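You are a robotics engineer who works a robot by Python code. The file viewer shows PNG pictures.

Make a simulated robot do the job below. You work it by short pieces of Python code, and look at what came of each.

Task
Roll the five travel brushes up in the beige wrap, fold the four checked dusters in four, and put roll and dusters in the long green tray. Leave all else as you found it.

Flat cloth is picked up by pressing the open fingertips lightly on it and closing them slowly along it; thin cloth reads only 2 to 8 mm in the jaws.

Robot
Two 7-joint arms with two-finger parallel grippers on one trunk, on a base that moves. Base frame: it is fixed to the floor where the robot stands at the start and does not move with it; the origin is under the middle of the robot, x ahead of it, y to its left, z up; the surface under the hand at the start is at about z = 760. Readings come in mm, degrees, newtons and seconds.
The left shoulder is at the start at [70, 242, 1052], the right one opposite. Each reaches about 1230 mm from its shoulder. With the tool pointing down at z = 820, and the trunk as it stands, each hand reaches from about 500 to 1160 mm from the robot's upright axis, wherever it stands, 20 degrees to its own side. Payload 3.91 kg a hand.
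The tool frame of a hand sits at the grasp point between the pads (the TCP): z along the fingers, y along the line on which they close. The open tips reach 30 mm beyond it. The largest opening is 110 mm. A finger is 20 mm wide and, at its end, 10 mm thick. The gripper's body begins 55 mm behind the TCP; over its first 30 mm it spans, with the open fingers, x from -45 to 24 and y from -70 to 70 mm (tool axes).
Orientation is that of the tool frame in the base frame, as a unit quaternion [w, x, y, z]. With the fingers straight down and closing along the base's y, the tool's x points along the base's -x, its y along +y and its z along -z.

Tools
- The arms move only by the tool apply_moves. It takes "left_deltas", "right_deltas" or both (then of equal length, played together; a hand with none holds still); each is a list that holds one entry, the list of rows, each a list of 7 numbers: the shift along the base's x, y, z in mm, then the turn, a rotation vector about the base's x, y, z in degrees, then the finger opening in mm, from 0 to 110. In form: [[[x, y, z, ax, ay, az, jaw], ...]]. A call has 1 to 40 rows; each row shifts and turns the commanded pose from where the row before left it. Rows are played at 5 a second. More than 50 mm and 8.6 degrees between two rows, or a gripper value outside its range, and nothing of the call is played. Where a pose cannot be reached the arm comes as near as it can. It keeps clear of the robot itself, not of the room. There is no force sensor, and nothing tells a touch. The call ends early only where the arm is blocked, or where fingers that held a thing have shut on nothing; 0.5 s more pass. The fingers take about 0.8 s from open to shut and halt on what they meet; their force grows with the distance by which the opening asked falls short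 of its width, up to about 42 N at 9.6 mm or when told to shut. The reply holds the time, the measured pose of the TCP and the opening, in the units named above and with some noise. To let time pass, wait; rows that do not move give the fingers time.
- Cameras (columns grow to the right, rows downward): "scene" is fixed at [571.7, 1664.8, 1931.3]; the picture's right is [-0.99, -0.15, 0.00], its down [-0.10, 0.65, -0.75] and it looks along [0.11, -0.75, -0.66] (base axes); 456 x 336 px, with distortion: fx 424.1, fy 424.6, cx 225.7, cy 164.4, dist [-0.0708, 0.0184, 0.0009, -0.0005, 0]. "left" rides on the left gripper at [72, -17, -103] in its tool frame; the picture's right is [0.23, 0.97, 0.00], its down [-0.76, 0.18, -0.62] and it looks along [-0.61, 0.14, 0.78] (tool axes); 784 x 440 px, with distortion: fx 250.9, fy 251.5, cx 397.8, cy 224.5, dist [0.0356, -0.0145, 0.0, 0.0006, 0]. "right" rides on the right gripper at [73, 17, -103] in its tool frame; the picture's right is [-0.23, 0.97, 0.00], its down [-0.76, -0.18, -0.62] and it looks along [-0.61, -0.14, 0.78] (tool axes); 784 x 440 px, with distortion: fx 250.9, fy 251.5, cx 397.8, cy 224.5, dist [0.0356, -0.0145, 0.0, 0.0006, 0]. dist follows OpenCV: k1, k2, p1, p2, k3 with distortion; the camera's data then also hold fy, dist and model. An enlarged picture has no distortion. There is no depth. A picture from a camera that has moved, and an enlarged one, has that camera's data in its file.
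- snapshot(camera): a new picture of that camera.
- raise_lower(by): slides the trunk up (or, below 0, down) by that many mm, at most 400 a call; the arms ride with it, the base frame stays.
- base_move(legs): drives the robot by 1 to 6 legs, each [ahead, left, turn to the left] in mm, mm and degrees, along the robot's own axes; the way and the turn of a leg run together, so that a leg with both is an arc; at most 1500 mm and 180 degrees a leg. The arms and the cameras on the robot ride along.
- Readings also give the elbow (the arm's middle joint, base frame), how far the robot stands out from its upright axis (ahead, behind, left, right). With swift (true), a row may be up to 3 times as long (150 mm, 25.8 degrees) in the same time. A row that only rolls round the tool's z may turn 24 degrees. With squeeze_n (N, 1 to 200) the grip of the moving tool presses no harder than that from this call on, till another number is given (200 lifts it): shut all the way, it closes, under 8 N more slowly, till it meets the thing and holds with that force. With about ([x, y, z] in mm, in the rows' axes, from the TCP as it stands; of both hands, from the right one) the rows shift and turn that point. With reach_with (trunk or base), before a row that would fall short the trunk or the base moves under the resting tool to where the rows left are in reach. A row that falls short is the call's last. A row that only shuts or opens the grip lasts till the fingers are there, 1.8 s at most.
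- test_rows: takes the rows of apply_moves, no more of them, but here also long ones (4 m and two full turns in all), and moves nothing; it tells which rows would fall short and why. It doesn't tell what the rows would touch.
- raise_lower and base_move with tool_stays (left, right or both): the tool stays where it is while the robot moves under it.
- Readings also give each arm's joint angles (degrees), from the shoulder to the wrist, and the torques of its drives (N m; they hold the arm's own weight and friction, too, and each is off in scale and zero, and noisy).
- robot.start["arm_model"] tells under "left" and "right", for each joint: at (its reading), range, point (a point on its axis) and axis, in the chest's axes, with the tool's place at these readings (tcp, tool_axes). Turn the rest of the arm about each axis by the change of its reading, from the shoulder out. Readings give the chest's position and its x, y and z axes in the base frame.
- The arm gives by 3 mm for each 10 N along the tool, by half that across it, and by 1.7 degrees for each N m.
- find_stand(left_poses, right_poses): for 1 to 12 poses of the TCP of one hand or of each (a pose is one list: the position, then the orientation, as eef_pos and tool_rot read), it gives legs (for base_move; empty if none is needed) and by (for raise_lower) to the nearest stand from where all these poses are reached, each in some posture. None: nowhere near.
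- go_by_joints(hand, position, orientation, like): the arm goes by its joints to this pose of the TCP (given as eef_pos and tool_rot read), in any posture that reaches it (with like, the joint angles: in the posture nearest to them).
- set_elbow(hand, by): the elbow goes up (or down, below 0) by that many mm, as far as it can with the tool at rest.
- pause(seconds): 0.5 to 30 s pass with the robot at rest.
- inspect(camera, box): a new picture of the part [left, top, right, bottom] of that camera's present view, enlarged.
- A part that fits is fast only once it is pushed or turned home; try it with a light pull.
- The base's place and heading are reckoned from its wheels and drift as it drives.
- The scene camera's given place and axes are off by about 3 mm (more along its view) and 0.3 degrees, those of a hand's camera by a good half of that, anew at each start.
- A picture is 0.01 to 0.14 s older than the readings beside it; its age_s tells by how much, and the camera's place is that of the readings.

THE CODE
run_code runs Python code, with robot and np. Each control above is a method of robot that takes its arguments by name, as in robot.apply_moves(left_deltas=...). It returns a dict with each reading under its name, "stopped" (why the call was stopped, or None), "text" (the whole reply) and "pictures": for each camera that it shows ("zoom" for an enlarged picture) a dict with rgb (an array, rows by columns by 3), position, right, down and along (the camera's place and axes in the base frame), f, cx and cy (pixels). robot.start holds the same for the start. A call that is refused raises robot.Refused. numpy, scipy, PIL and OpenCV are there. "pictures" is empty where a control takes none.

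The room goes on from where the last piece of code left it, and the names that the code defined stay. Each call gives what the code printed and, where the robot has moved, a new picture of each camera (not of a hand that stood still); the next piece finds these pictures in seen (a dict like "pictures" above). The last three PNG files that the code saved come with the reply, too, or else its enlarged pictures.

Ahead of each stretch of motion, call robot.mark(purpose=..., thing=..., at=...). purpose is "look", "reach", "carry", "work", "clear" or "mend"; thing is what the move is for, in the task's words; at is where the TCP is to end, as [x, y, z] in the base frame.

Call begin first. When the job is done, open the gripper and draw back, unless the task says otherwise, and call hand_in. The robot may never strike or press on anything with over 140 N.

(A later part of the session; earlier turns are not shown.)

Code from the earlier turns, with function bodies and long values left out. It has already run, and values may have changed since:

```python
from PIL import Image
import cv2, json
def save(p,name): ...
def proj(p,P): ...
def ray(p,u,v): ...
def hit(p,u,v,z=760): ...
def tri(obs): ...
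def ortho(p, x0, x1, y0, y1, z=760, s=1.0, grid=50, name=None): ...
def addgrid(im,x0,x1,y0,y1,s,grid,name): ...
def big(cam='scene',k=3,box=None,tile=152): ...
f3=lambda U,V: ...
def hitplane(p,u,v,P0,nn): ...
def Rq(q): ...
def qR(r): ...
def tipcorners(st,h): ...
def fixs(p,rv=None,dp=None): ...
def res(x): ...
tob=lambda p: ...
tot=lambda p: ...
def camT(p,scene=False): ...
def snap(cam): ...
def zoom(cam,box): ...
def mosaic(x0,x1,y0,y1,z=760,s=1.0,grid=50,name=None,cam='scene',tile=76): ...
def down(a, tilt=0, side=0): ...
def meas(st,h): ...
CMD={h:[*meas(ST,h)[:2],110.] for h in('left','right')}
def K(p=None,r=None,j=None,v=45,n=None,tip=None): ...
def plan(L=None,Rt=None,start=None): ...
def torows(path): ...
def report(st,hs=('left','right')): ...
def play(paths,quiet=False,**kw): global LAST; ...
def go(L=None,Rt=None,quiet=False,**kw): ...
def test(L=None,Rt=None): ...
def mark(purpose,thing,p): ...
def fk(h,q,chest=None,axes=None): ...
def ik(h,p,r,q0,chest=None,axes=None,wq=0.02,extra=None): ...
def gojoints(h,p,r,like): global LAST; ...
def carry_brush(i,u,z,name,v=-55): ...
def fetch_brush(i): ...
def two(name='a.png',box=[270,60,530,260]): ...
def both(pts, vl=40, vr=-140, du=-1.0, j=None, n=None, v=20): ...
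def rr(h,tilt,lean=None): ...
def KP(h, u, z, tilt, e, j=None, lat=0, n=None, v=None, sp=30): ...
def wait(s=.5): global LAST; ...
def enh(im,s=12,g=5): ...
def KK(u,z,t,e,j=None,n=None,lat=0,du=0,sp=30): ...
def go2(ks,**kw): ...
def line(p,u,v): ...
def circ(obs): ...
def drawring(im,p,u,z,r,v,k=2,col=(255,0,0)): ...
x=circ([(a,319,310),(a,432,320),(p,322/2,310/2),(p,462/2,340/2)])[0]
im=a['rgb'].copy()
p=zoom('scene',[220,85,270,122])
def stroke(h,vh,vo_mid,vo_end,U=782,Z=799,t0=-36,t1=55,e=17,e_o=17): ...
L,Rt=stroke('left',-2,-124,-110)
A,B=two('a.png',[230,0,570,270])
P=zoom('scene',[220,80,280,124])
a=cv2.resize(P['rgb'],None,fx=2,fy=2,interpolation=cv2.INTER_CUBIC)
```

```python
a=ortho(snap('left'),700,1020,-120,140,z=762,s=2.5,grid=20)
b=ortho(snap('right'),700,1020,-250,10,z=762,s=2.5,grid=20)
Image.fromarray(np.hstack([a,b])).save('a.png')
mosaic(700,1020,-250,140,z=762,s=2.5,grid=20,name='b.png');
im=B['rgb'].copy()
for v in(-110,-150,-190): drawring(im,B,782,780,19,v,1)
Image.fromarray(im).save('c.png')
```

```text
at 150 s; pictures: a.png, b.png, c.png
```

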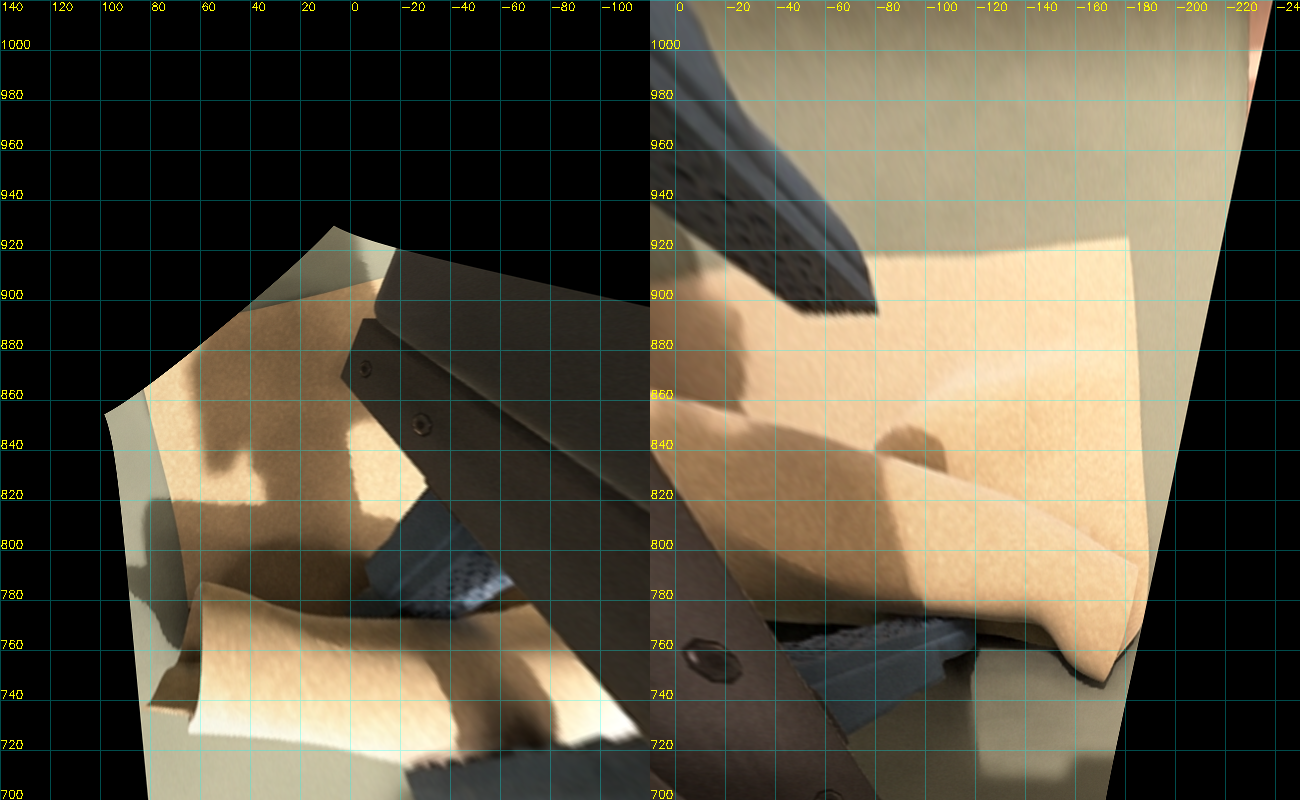

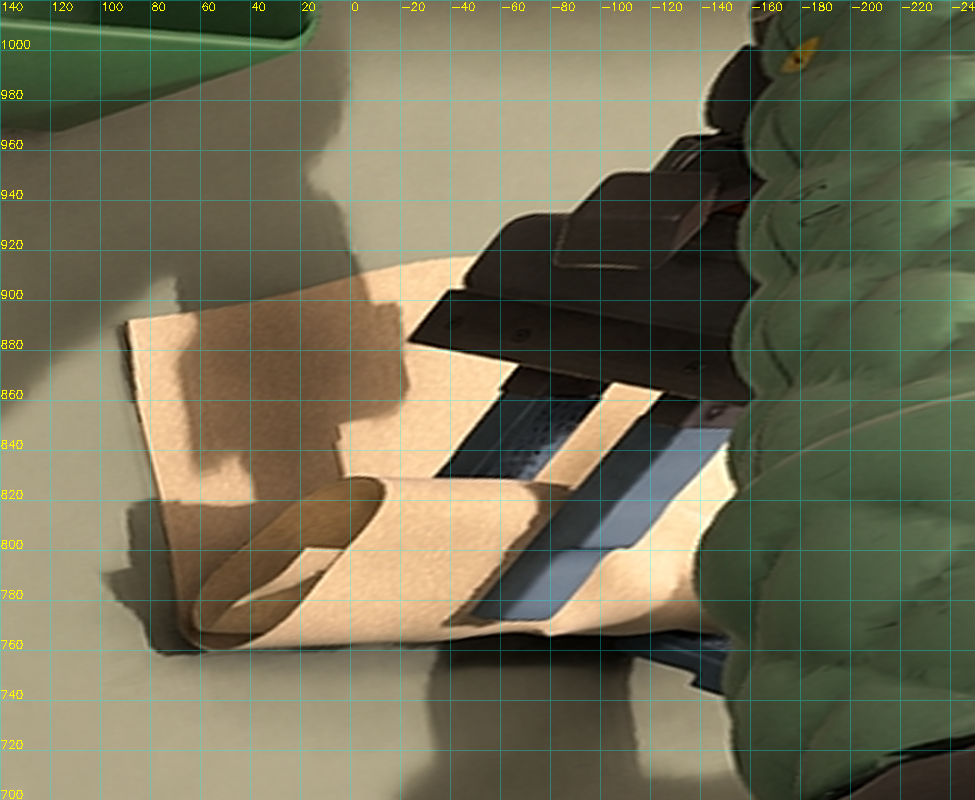

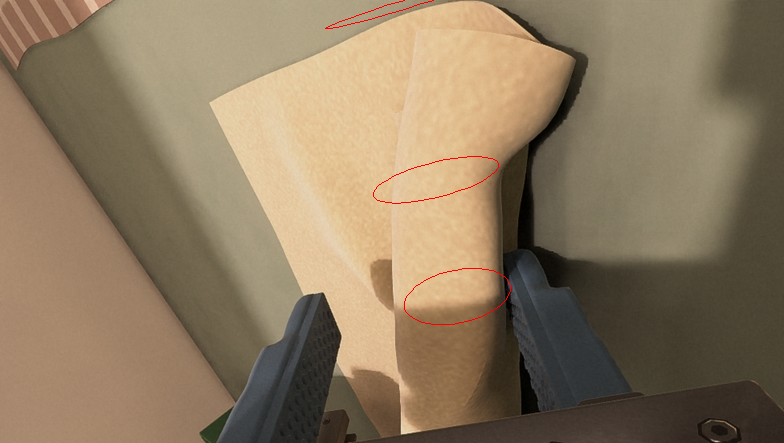

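```python
mark('work','beige wrap with brushes',(781,-112,797))
go(None,[KP('right',783,791,-27,14,62,lat=2,v=-112,n=2),KP('right',785,784.5,-15,13,56,v=-112,n=2),KP('right',785,782.5,-15,13,40,v=-112,n=2),KP('right',785,781,-15,13,22,v=-112,n=3)],squeeze_n=12)
A,B=two('a.png',[230,0,570,270]);
```

```text
t 154.3 rows 9
right at [ 780.5 -113.6  798.8] err [-1.3 -2.7  2.6] rot err [ 0.1  0.2 -0.1] w 25.5 elbow [ 542. -532. 1196.] q [84, 42, -112, 105, 62, -63, -11]
at 154 s; pictures: scene, right, a.png
```

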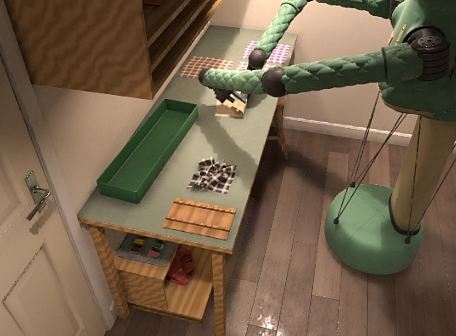

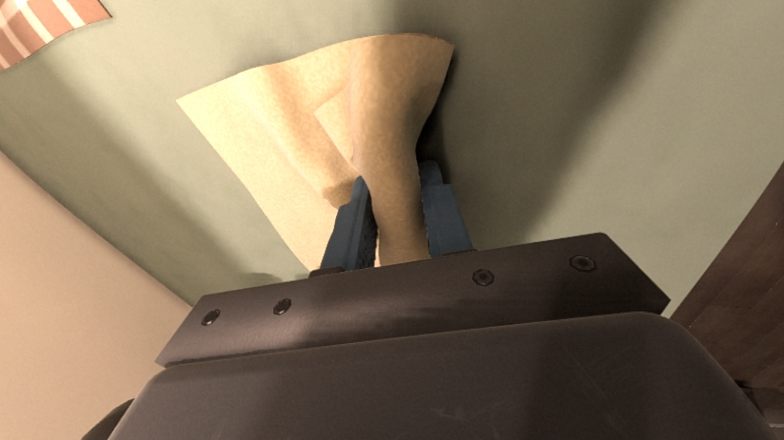

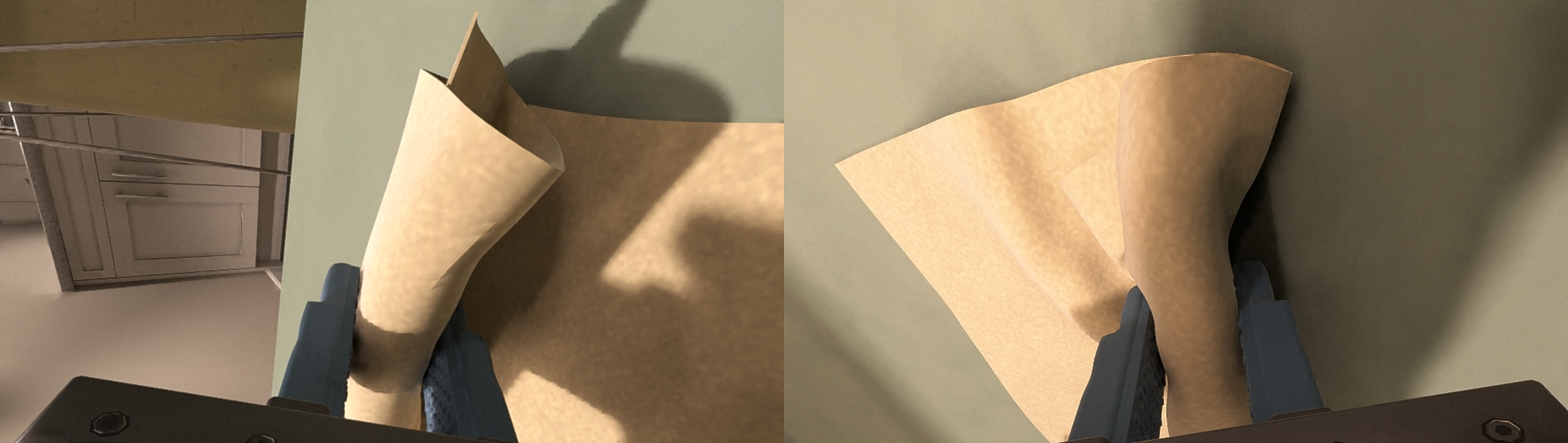

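```python
vr=-112;U=783
p=CMD['left'][0]; l=np.array([np.cos(np.radians(55)),0,-np.sin(np.radians(55))])
Rt=[KP('right',784,788,-5,14,v=vr,n=2),KP('right',U,791,15,14,v=vr),KP('right',U,794,35,14,v=vr),KP('right',U,797,55,14,v=vr)]
L=[K(p-7*l,j=54,n=2),KP('left',U,797,28,14,62,lat=-2,v=12),KP('left',U,796,0,14,66,v=12),KP('left',U,795,-27,14,64,lat=1,v=2)]
test(L,Rt)
mark('work','beige wrap with brushes',(796,vr,806))
go(L,Rt)
A,B=two('a.png',[230,0,570,270]);
P=zoom('scene',[220,80,280,124]); a=cv2.resize(P['rgb'],None,fx=2,fy=2,interpolation=cv2.INTER_CUBIC); Image.fromarray(a).save('b.png')
a=ortho(snap('left'),700,960,-120,140,z=762,s=2.5,grid=20)
b=ortho(snap('right'),700,960,-250,10,z=762,s=2.5,grid=20)
Image.fromarray(np.hstack([a,b])).save('c.png')
```

```text
13 every row is in reach
t 157.8 rows 13
left at [776.    2.1 809.4] err [-0.6  0.4 -0.3] rot err [0.1 0.2 0.2] w 65.6 elbow [ 558.  426. 1223.] q [89, 17, -118, 100, 52, -61, 4]
right at [ 796.3 -113.   806.9] err [-1.  -2.1  1.9] rot err [ 0.1  0.1 -0.2] w 21.1 elbow [ 592. -408. 1132.] q [77, 28, -106, 65, 125, -107, -48]
at 159 s; pictures: scene, right, left, a.png, b.png, c.png
```

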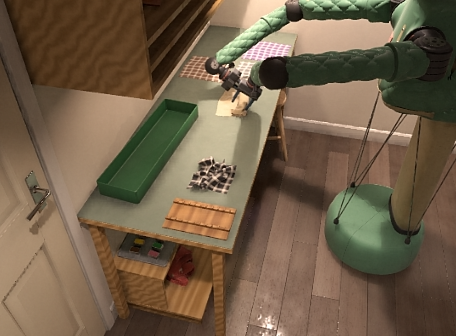

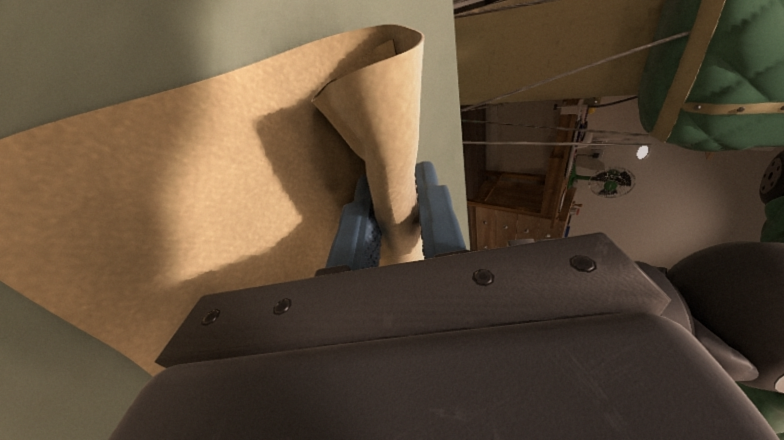

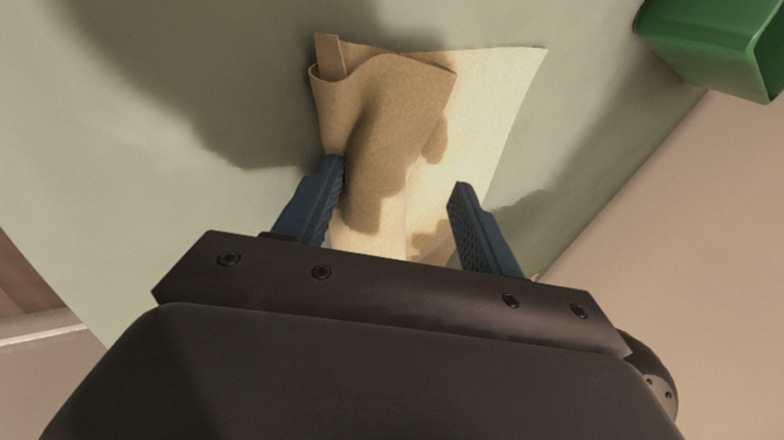

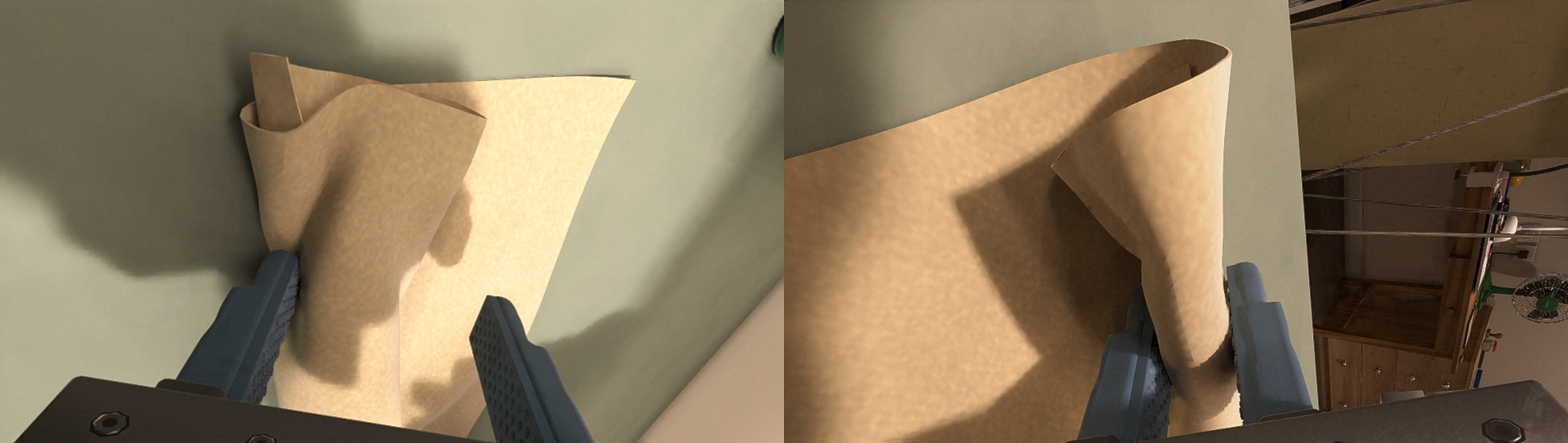

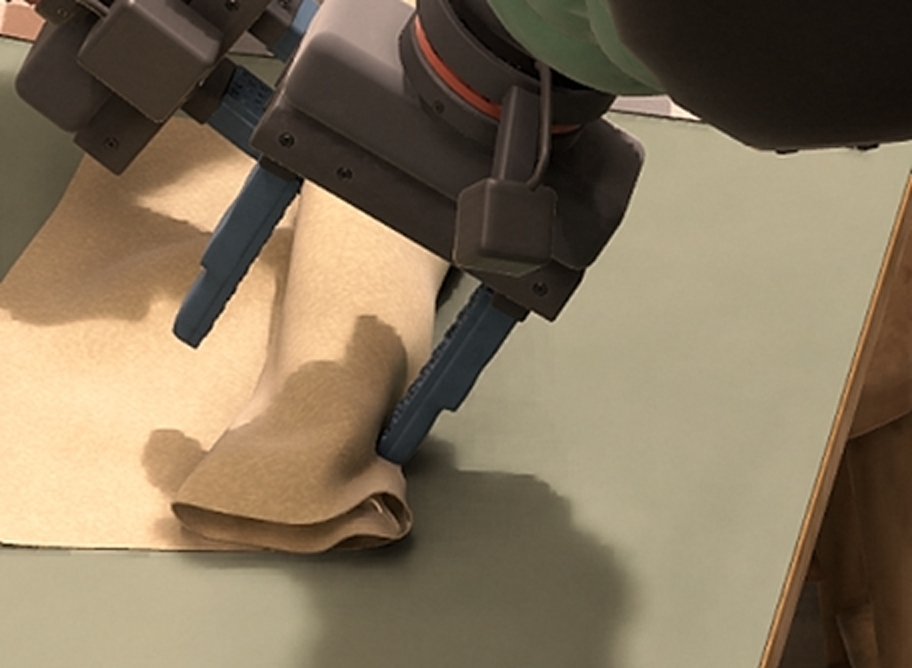

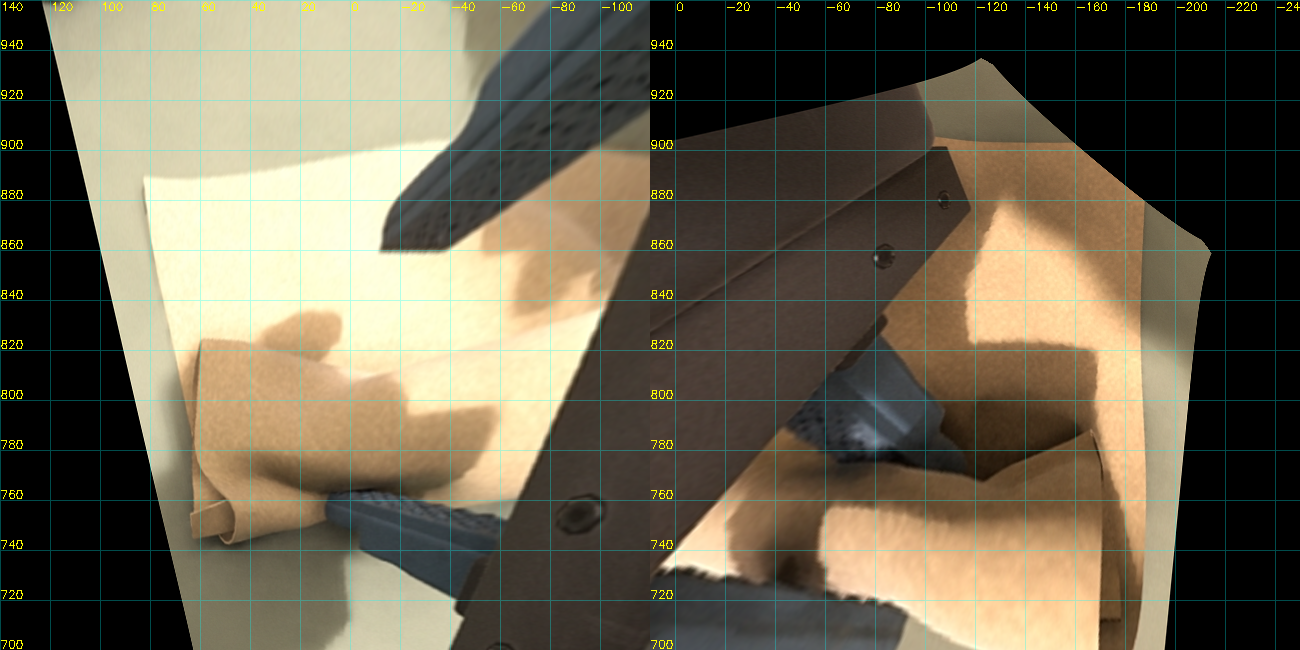

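```python
mark('clear','beige wrap with brushes',(795,-112,835))
Rt=[KP('right',790,789,55,14,v=vr,n=2),KP('right',792,789,55,14,40,lat=-9,v=vr,n=2),KP('right',812,800,42,12,56,lat=-12,v=vr),KP('right',808,815,20,10,70,v=vr),KP('right',795,815,0,10,84,v=-115)]
L=[KP('left',781,803,-24,14,70,v=2),KP('left',783,812,-15,12,76,v=4),KP('left',786,815,-8,10,80,v=5),KP('left',788,815,-3,10,84,v=5),KP('left',790,815,0,10,84,v=5)]
test(L,Rt)
go(L,Rt,squeeze_n=200)
P=zoom('scene',[220,80,280,124]); a=cv2.resize(P['rgb'],None,fx=2,fy=2,interpolation=cv2.INTER_CUBIC); Image.fromarray(a).save('b.png')
def handorthos(u0,u1,z=775,name='c.png',s=3):
    a=ortho(snap('left'),u0,u1,-90,120,z=z,s=s,grid=20)
    b=ortho(snap('right'),u0,u1,-230,-20,z=z,s=s,grid=20)
    Image.fromarray(np.hstack([a,b])).save(name)
handorthos(720,940)
```

```text
12 every row is in reach
t 161.5 rows 12
left at [789.8   6.  835. ] err [-0.2  1.3  0. ] rot err [-0.   0.2  0.1] w 84.0 elbow [ 562.  415. 1227.] q [89, 16, -112, 88, 89, -67, -23]
right at [ 795.2 -115.4  835.4] err [-1.  -1.5  1.6] rot err [ 0.2 -0.1  0.2] w 84.3 elbow [ 553. -519. 1221.] q [88, 41, -110, 99, 84, -68, -25]
at 161 s; pictures: scene, right, left, b.png, c.png
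```

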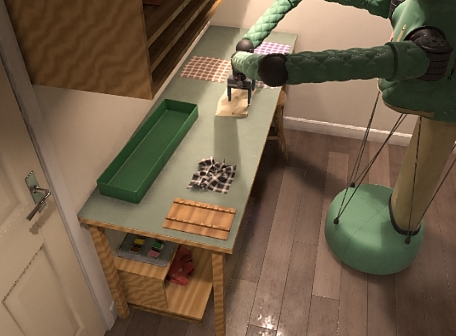

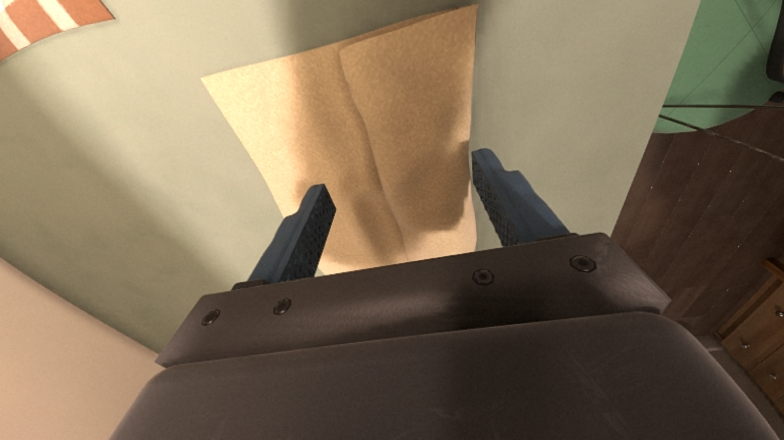

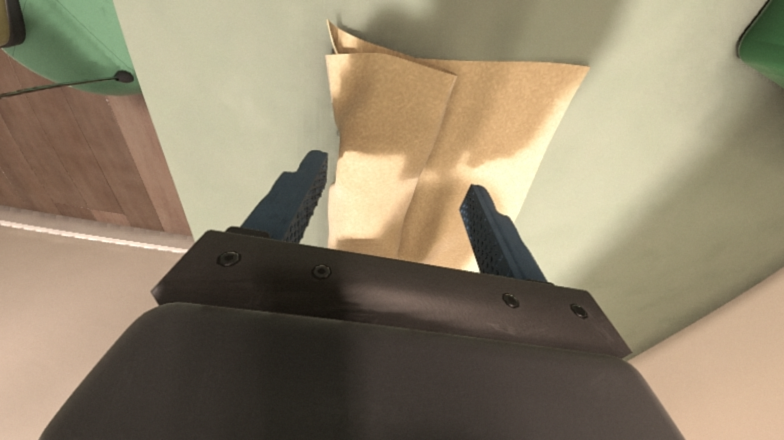

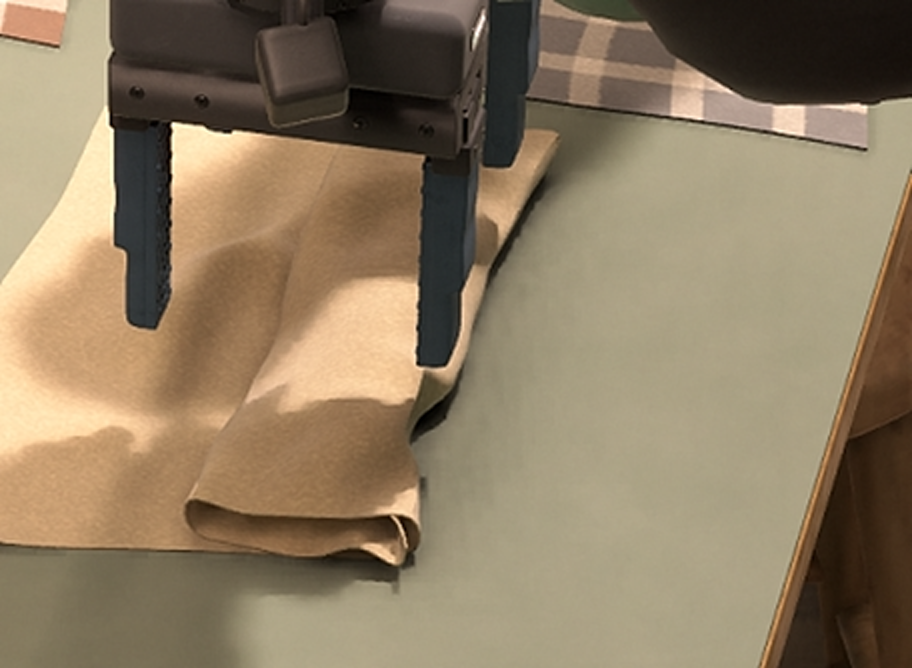

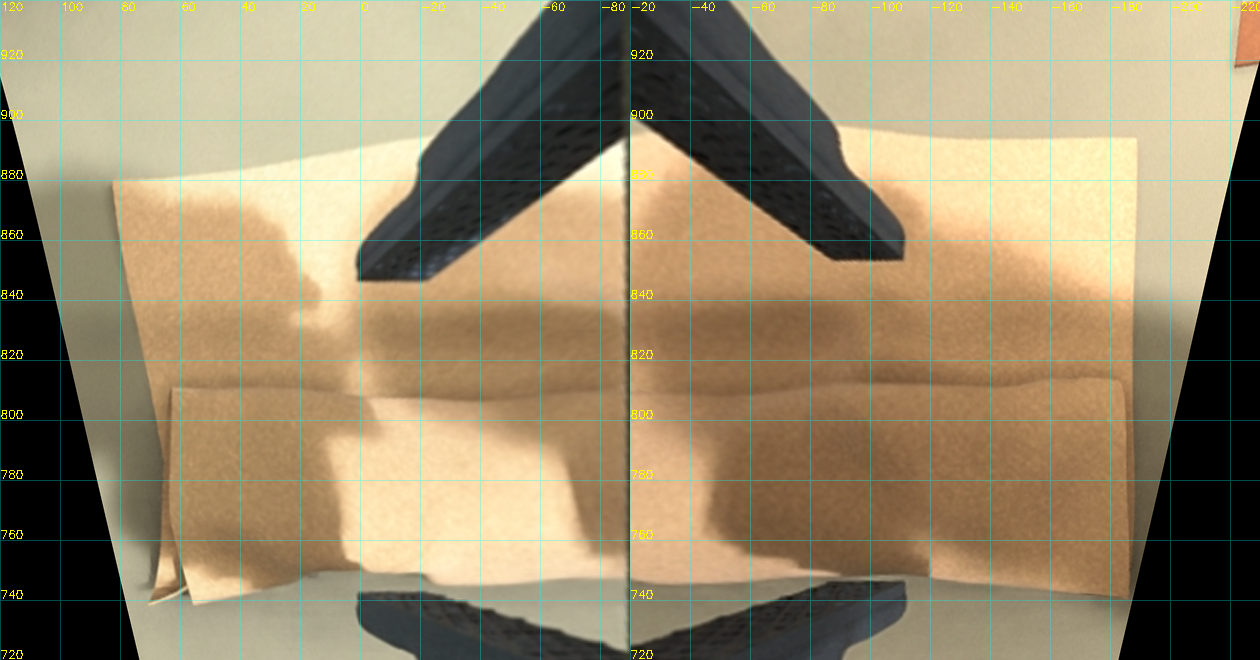

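```python
VL,VR=0.,-112.
mark('work','beige wrap with brushes',(870,VL,805))
go2([KK(765,795,0,0,0,n=4),KK(757,775.5,0,0,0,n=3)])
go2([KK(815,775.5,0,0,sp=14)])
A,B=two('a.png',[230,0,570,270]);
P=zoom('scene',[210,80,270,124]); a=cv2.resize(P['rgb'],None,fx=2,fy=2,interpolation=cv2.INTER_CUBIC); Image.fromarray(a).save('b.png')
```

```text
t 163.4 rows 7
left at [7.556e+02 1.000e-01 8.122e+02] err [-1.4  0.4  6.7] rot err [ 0.  -0.3 -0. ] w 0.0 elbow [ 561.  417. 1216.] q [88, 16, -114, 91, 86, -65, -19]
right at [ 756.2 -112.7  812.5] err [-2.  -1.8  8.2] rot err [ 0.  -0.3  0.2] w 0.0 elbow [ 547. -526. 1206.] q [86, 42, -111, 102, 80, -67, -21]
t 164.8 rows 5
left at [814.4   0.  805.4] err [-0.6  0.3 -0.1] rot err [ 0.3  0.2 -0. ] w 0.0 elbow [ 566.  394. 1203.] q [87, 14, -112, 82, 89, -67, -26]
right at [ 815.3 -112.2  807.5] err [-0.9 -1.3  3.2] rot err [0.1 0.1 0.2] w 0.0 elbow [ 562. -502. 1205.] q [86, 39, -111, 94, 84, -67, -27]
at 165 s; pictures: scene, right, left, a.png, b.png
```

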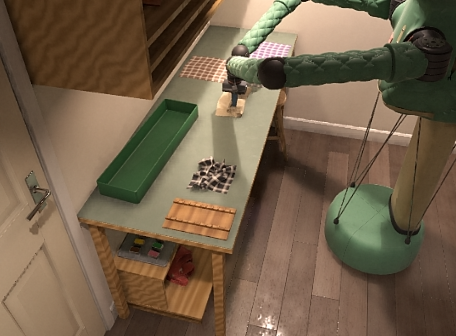

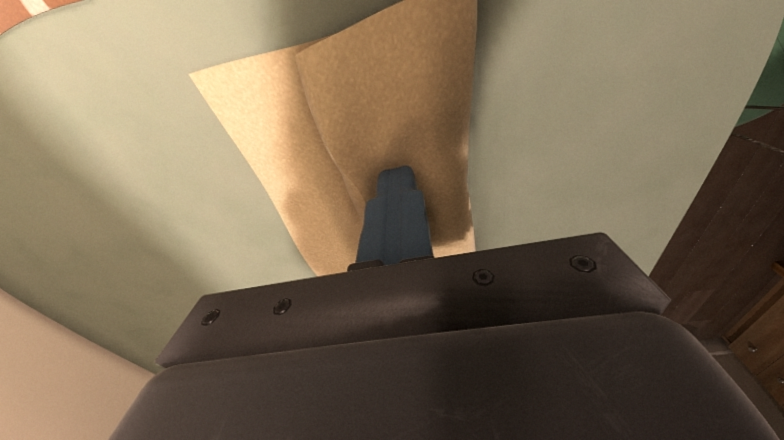

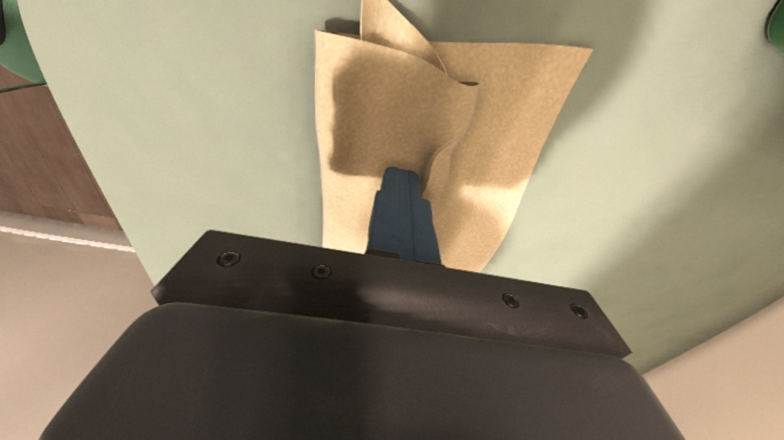

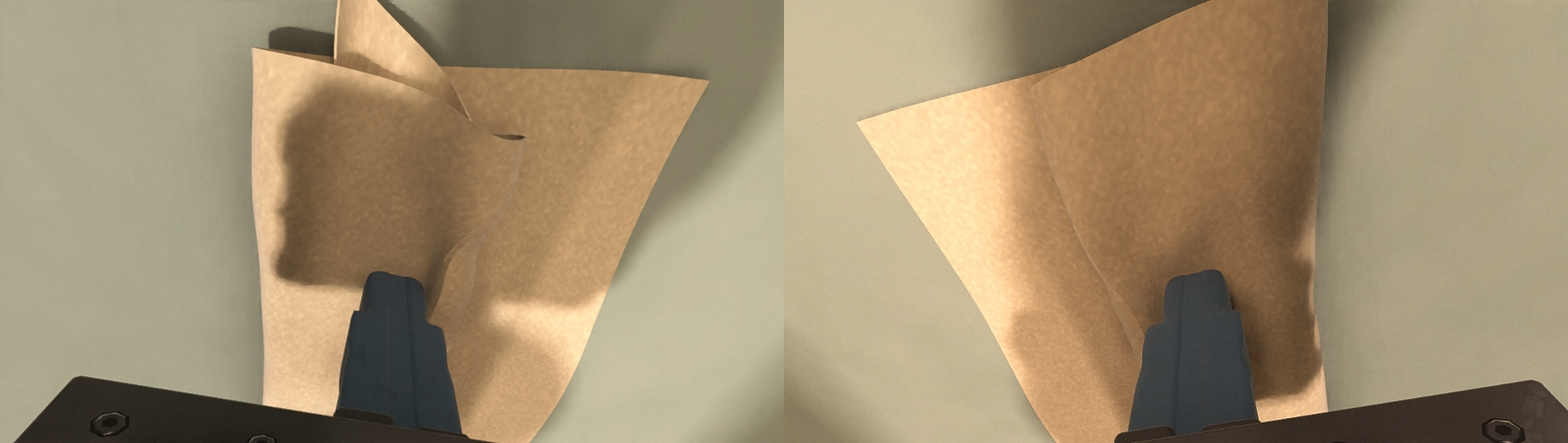

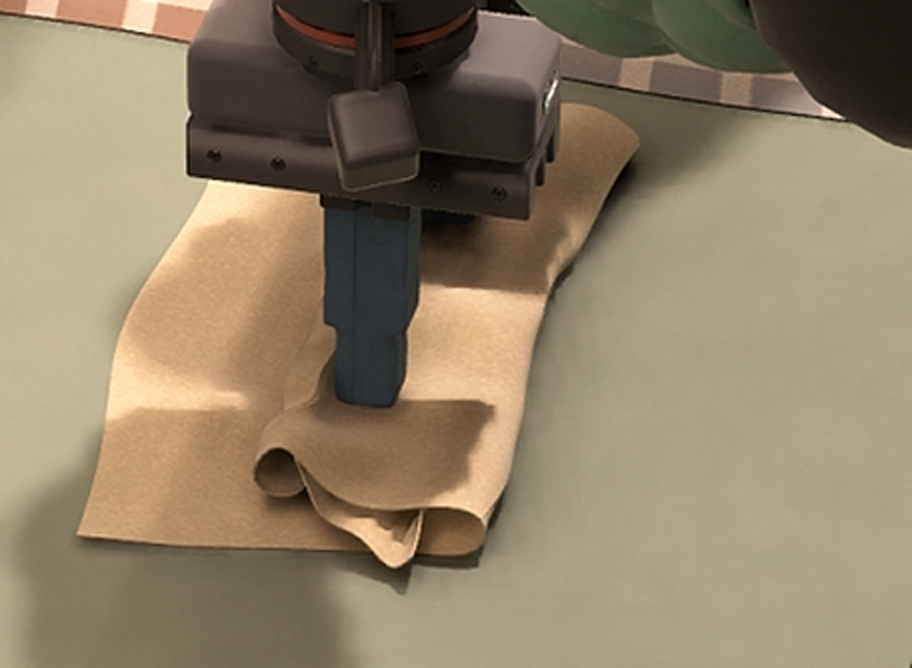

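```python
mark('reach','beige wrap with brushes',(780,VL,828))
go2([KK(815,790,0,0,n=1.5),KK(785,800,0,0,n=2)])
P=zoom('scene',[215,95,255,124]); a=cv2.resize(P['rgb'],None,fx=2,fy=2,interpolation=cv2.INTER_CUBIC); Image.fromarray(a).save('b.png')
handorthos(720,940)
A,B=two('a.png',[230,0,570,270]);
```

```text
t 166.5 rows 4
left at [784.6   0.  829.5] err [-0.4  0.3 -0.5] rot err [ 0.2  0.  -0. ] w 0.0 elbow [ 563.  412. 1222.] q [88, 16, -112, 88, 88, -67, -22]
right at [ 784.9 -112.3  830.8] err [-1.3 -1.4  2. ] rot err [ 0.1 -0.1  0.2] w 0.0 elbow [ 551. -520. 1216.] q [87, 41, -110, 100, 83, -68, -24]
at 166 s; pictures: scene, right, left, b.png, c.png, a.png
```

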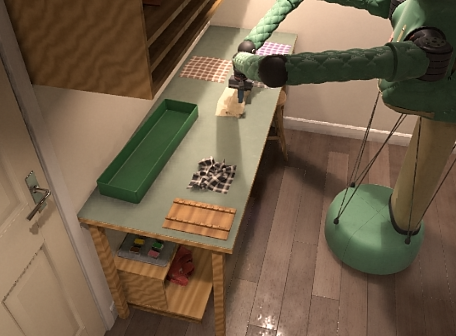

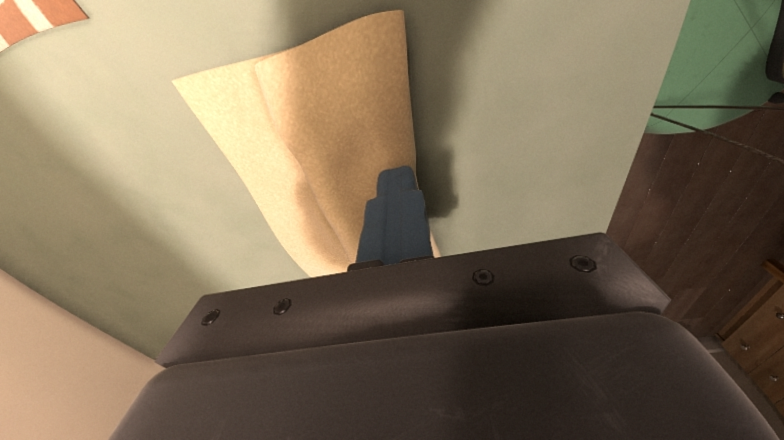

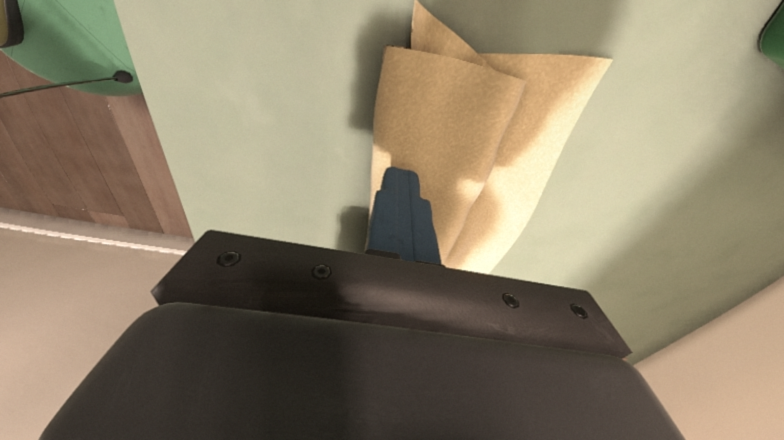

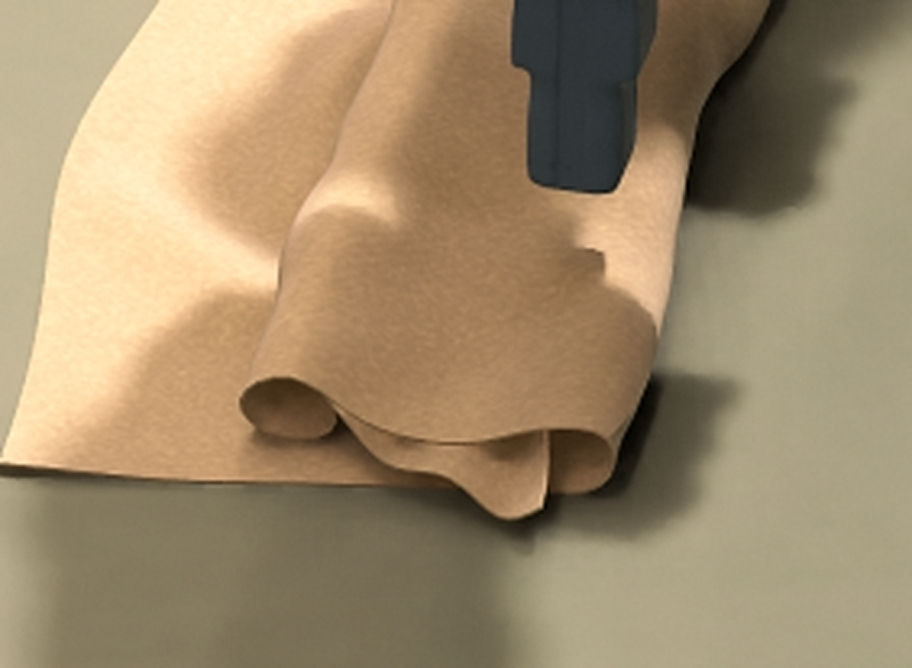

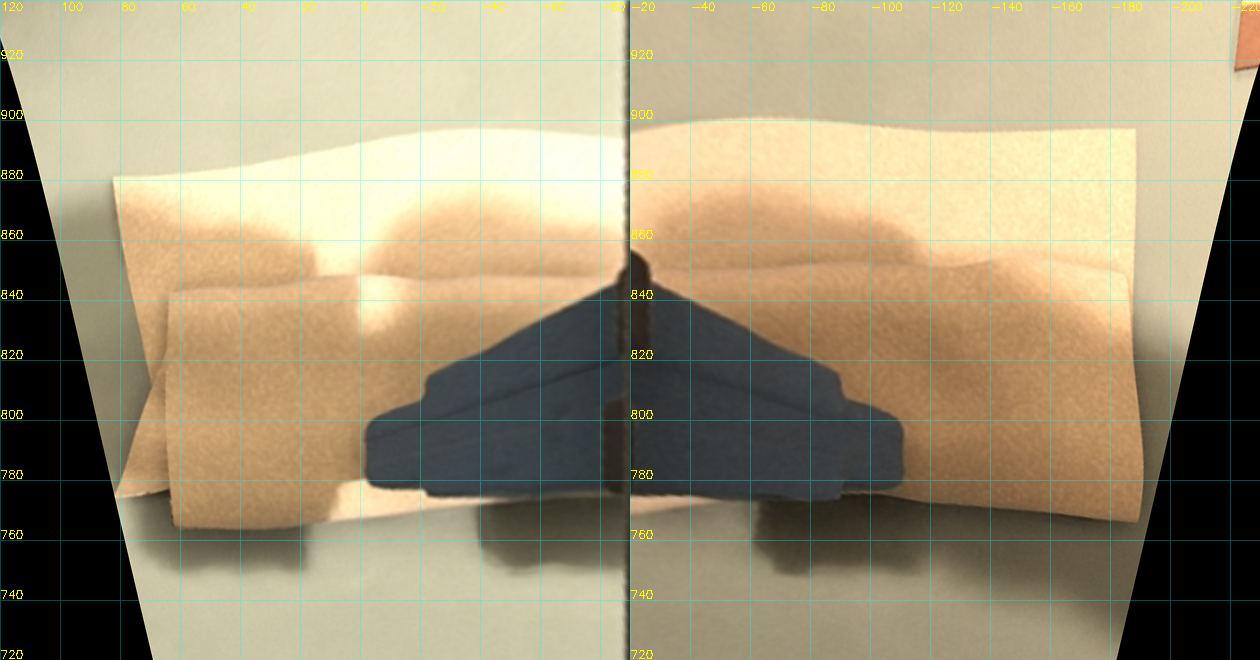

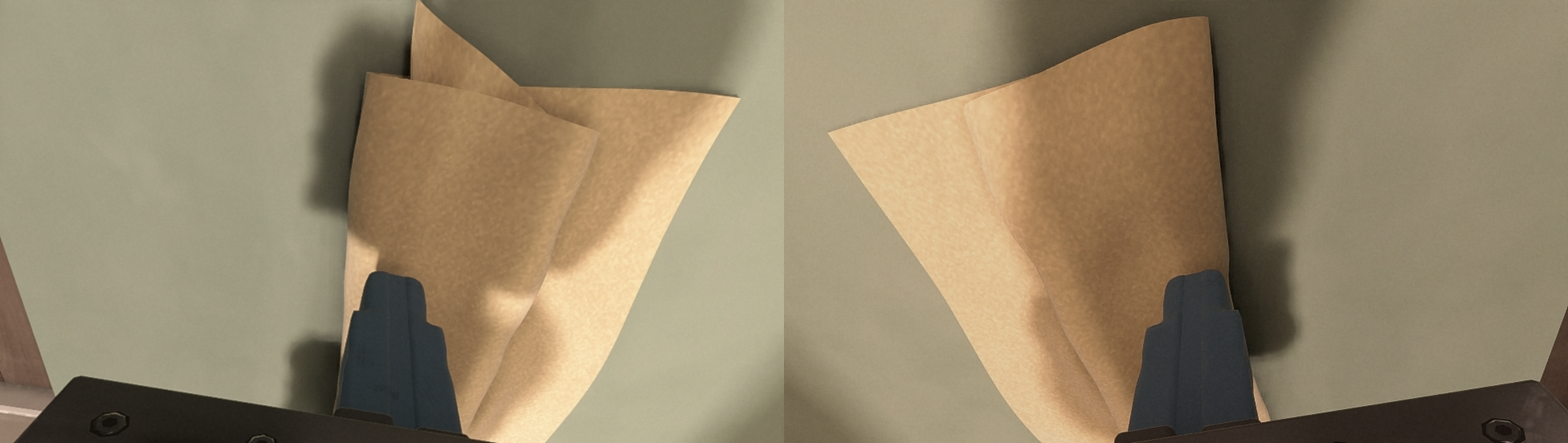

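```python
VL,VR=3.,-115.
mark('mend','beige wrap with brushes',(778,VL,793))
go2([KK(803,798,0,0,104,n=5),KK(809,785,0,0,104,n=1),KK(809,763,-.5,0,104,n=2)],quiet=True)
go2([KK(788,763,-.5,0,92,n=4),KK(776,763,-.5,0,68,n=4)])
A,B=two('a.png',[230,0,570,270]);
P=zoom('scene',[220,95,260,124]); a=cv2.resize(P['rgb'],None,fx=2,fy=2,interpolation=cv2.INTER_CUBIC); Image.fromarray(a).save('b.png')
```

```text
t 170.7 rows 8
left at [776.2   3.6 792.2] err [ 0.5  0.9 -0.8] rot err [ 0.1 -0.1 -0. ] w 68.3 elbow [ 562.  411. 1202.] q [86, 16, -114, 88, 86, -65, -21]
right at [ 776.5 -115.   793.1] err [-0.5 -1.1  1.3] rot err [0.  0.2 0.1] w 68.3 elbow [ 552. -517. 1201.] q [85, 40, -112, 99, 81, -66, -23]
at 171 s; pictures: scene, right, left, a.png, b.png
```

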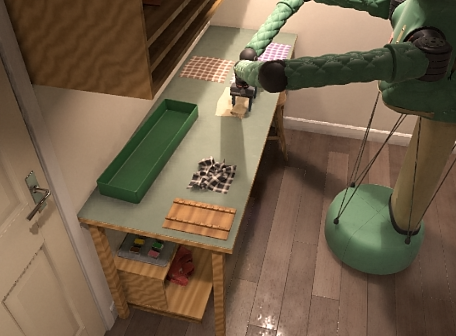

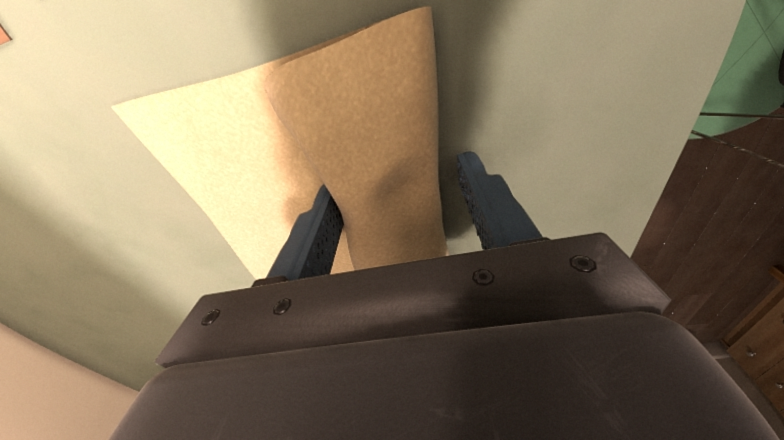

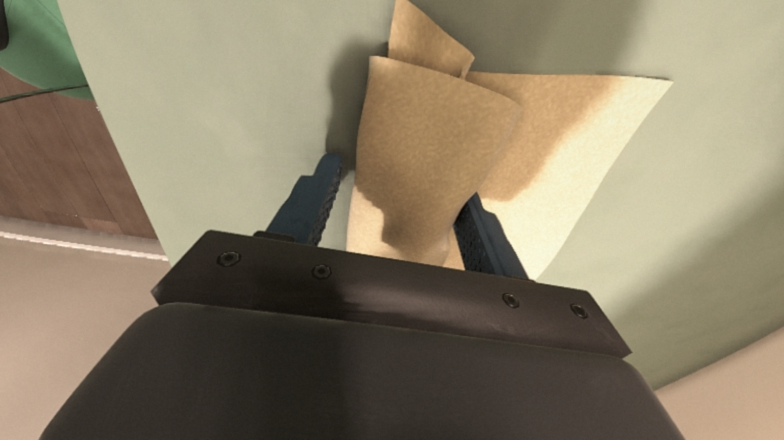

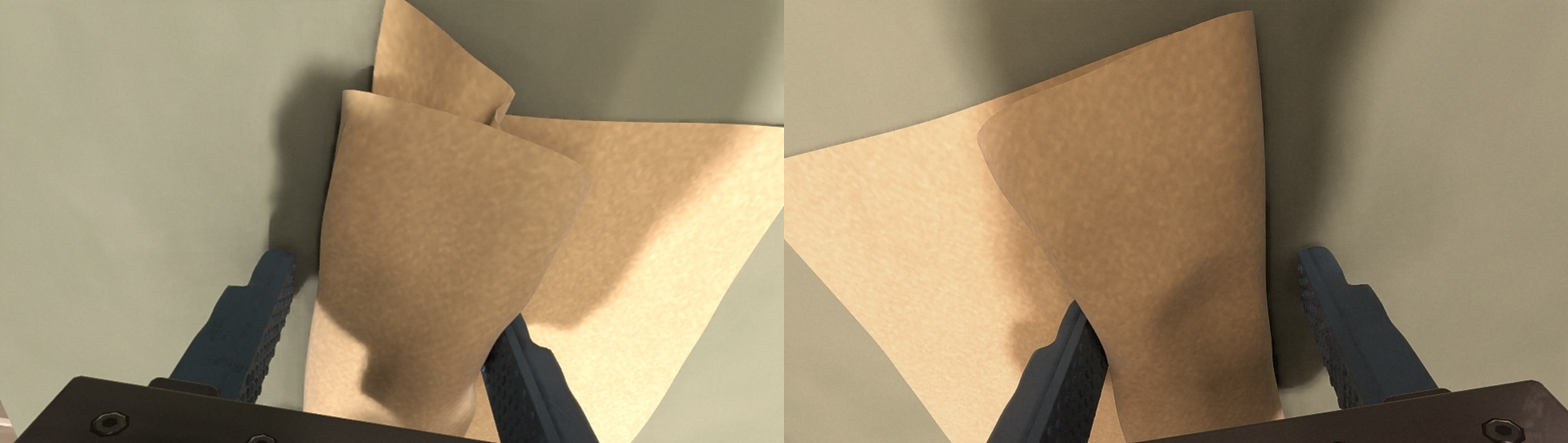

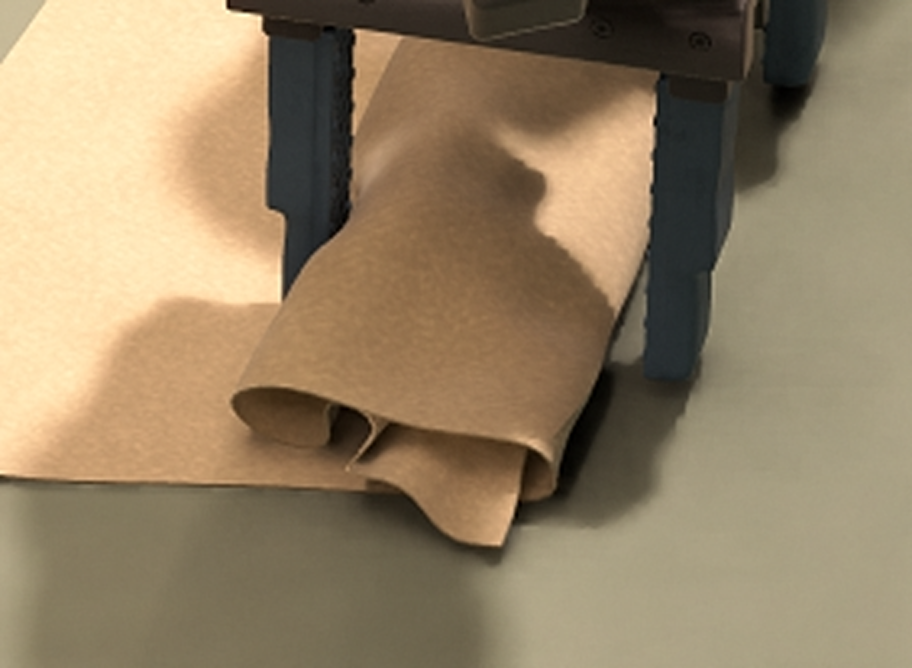

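```python
mark('mend','beige wrap with brushes',(756,VL,793))
go2([KK(764,763,-.5,0,54,n=3),KK(757,763,-.5,0,42,n=3),KK(754,763,-.5,0,33,n=3)])
A,B=two('a.png',[230,0,570,270]);
P=zoom('scene',[220,95,260,124]); a=cv2.resize(P['rgb'],None,fx=2,fy=2,interpolation=cv2.INTER_CUBIC); Image.fromarray(a).save('b.png')
```

```text
t 177.6 rows 9
left at [753.6   3.6 792. ] err [-0.1  0.9 -1. ] rot err [ 0.1  0.1 -0.1] w 31.6 elbow [ 559.  418. 1206.] q [87, 16, -114, 91, 85, -64, -19]
right at [ 754.6 -115.3  793.7] err [-0.3 -1.4  1.9] rot err [0.2 0.2 0.1] w 33.3 elbow [ 547. -526. 1200.] q [85, 42, -112, 102, 79, -66, -21]
at 178 s; pictures: scene, right, left, a.png, b.png
```

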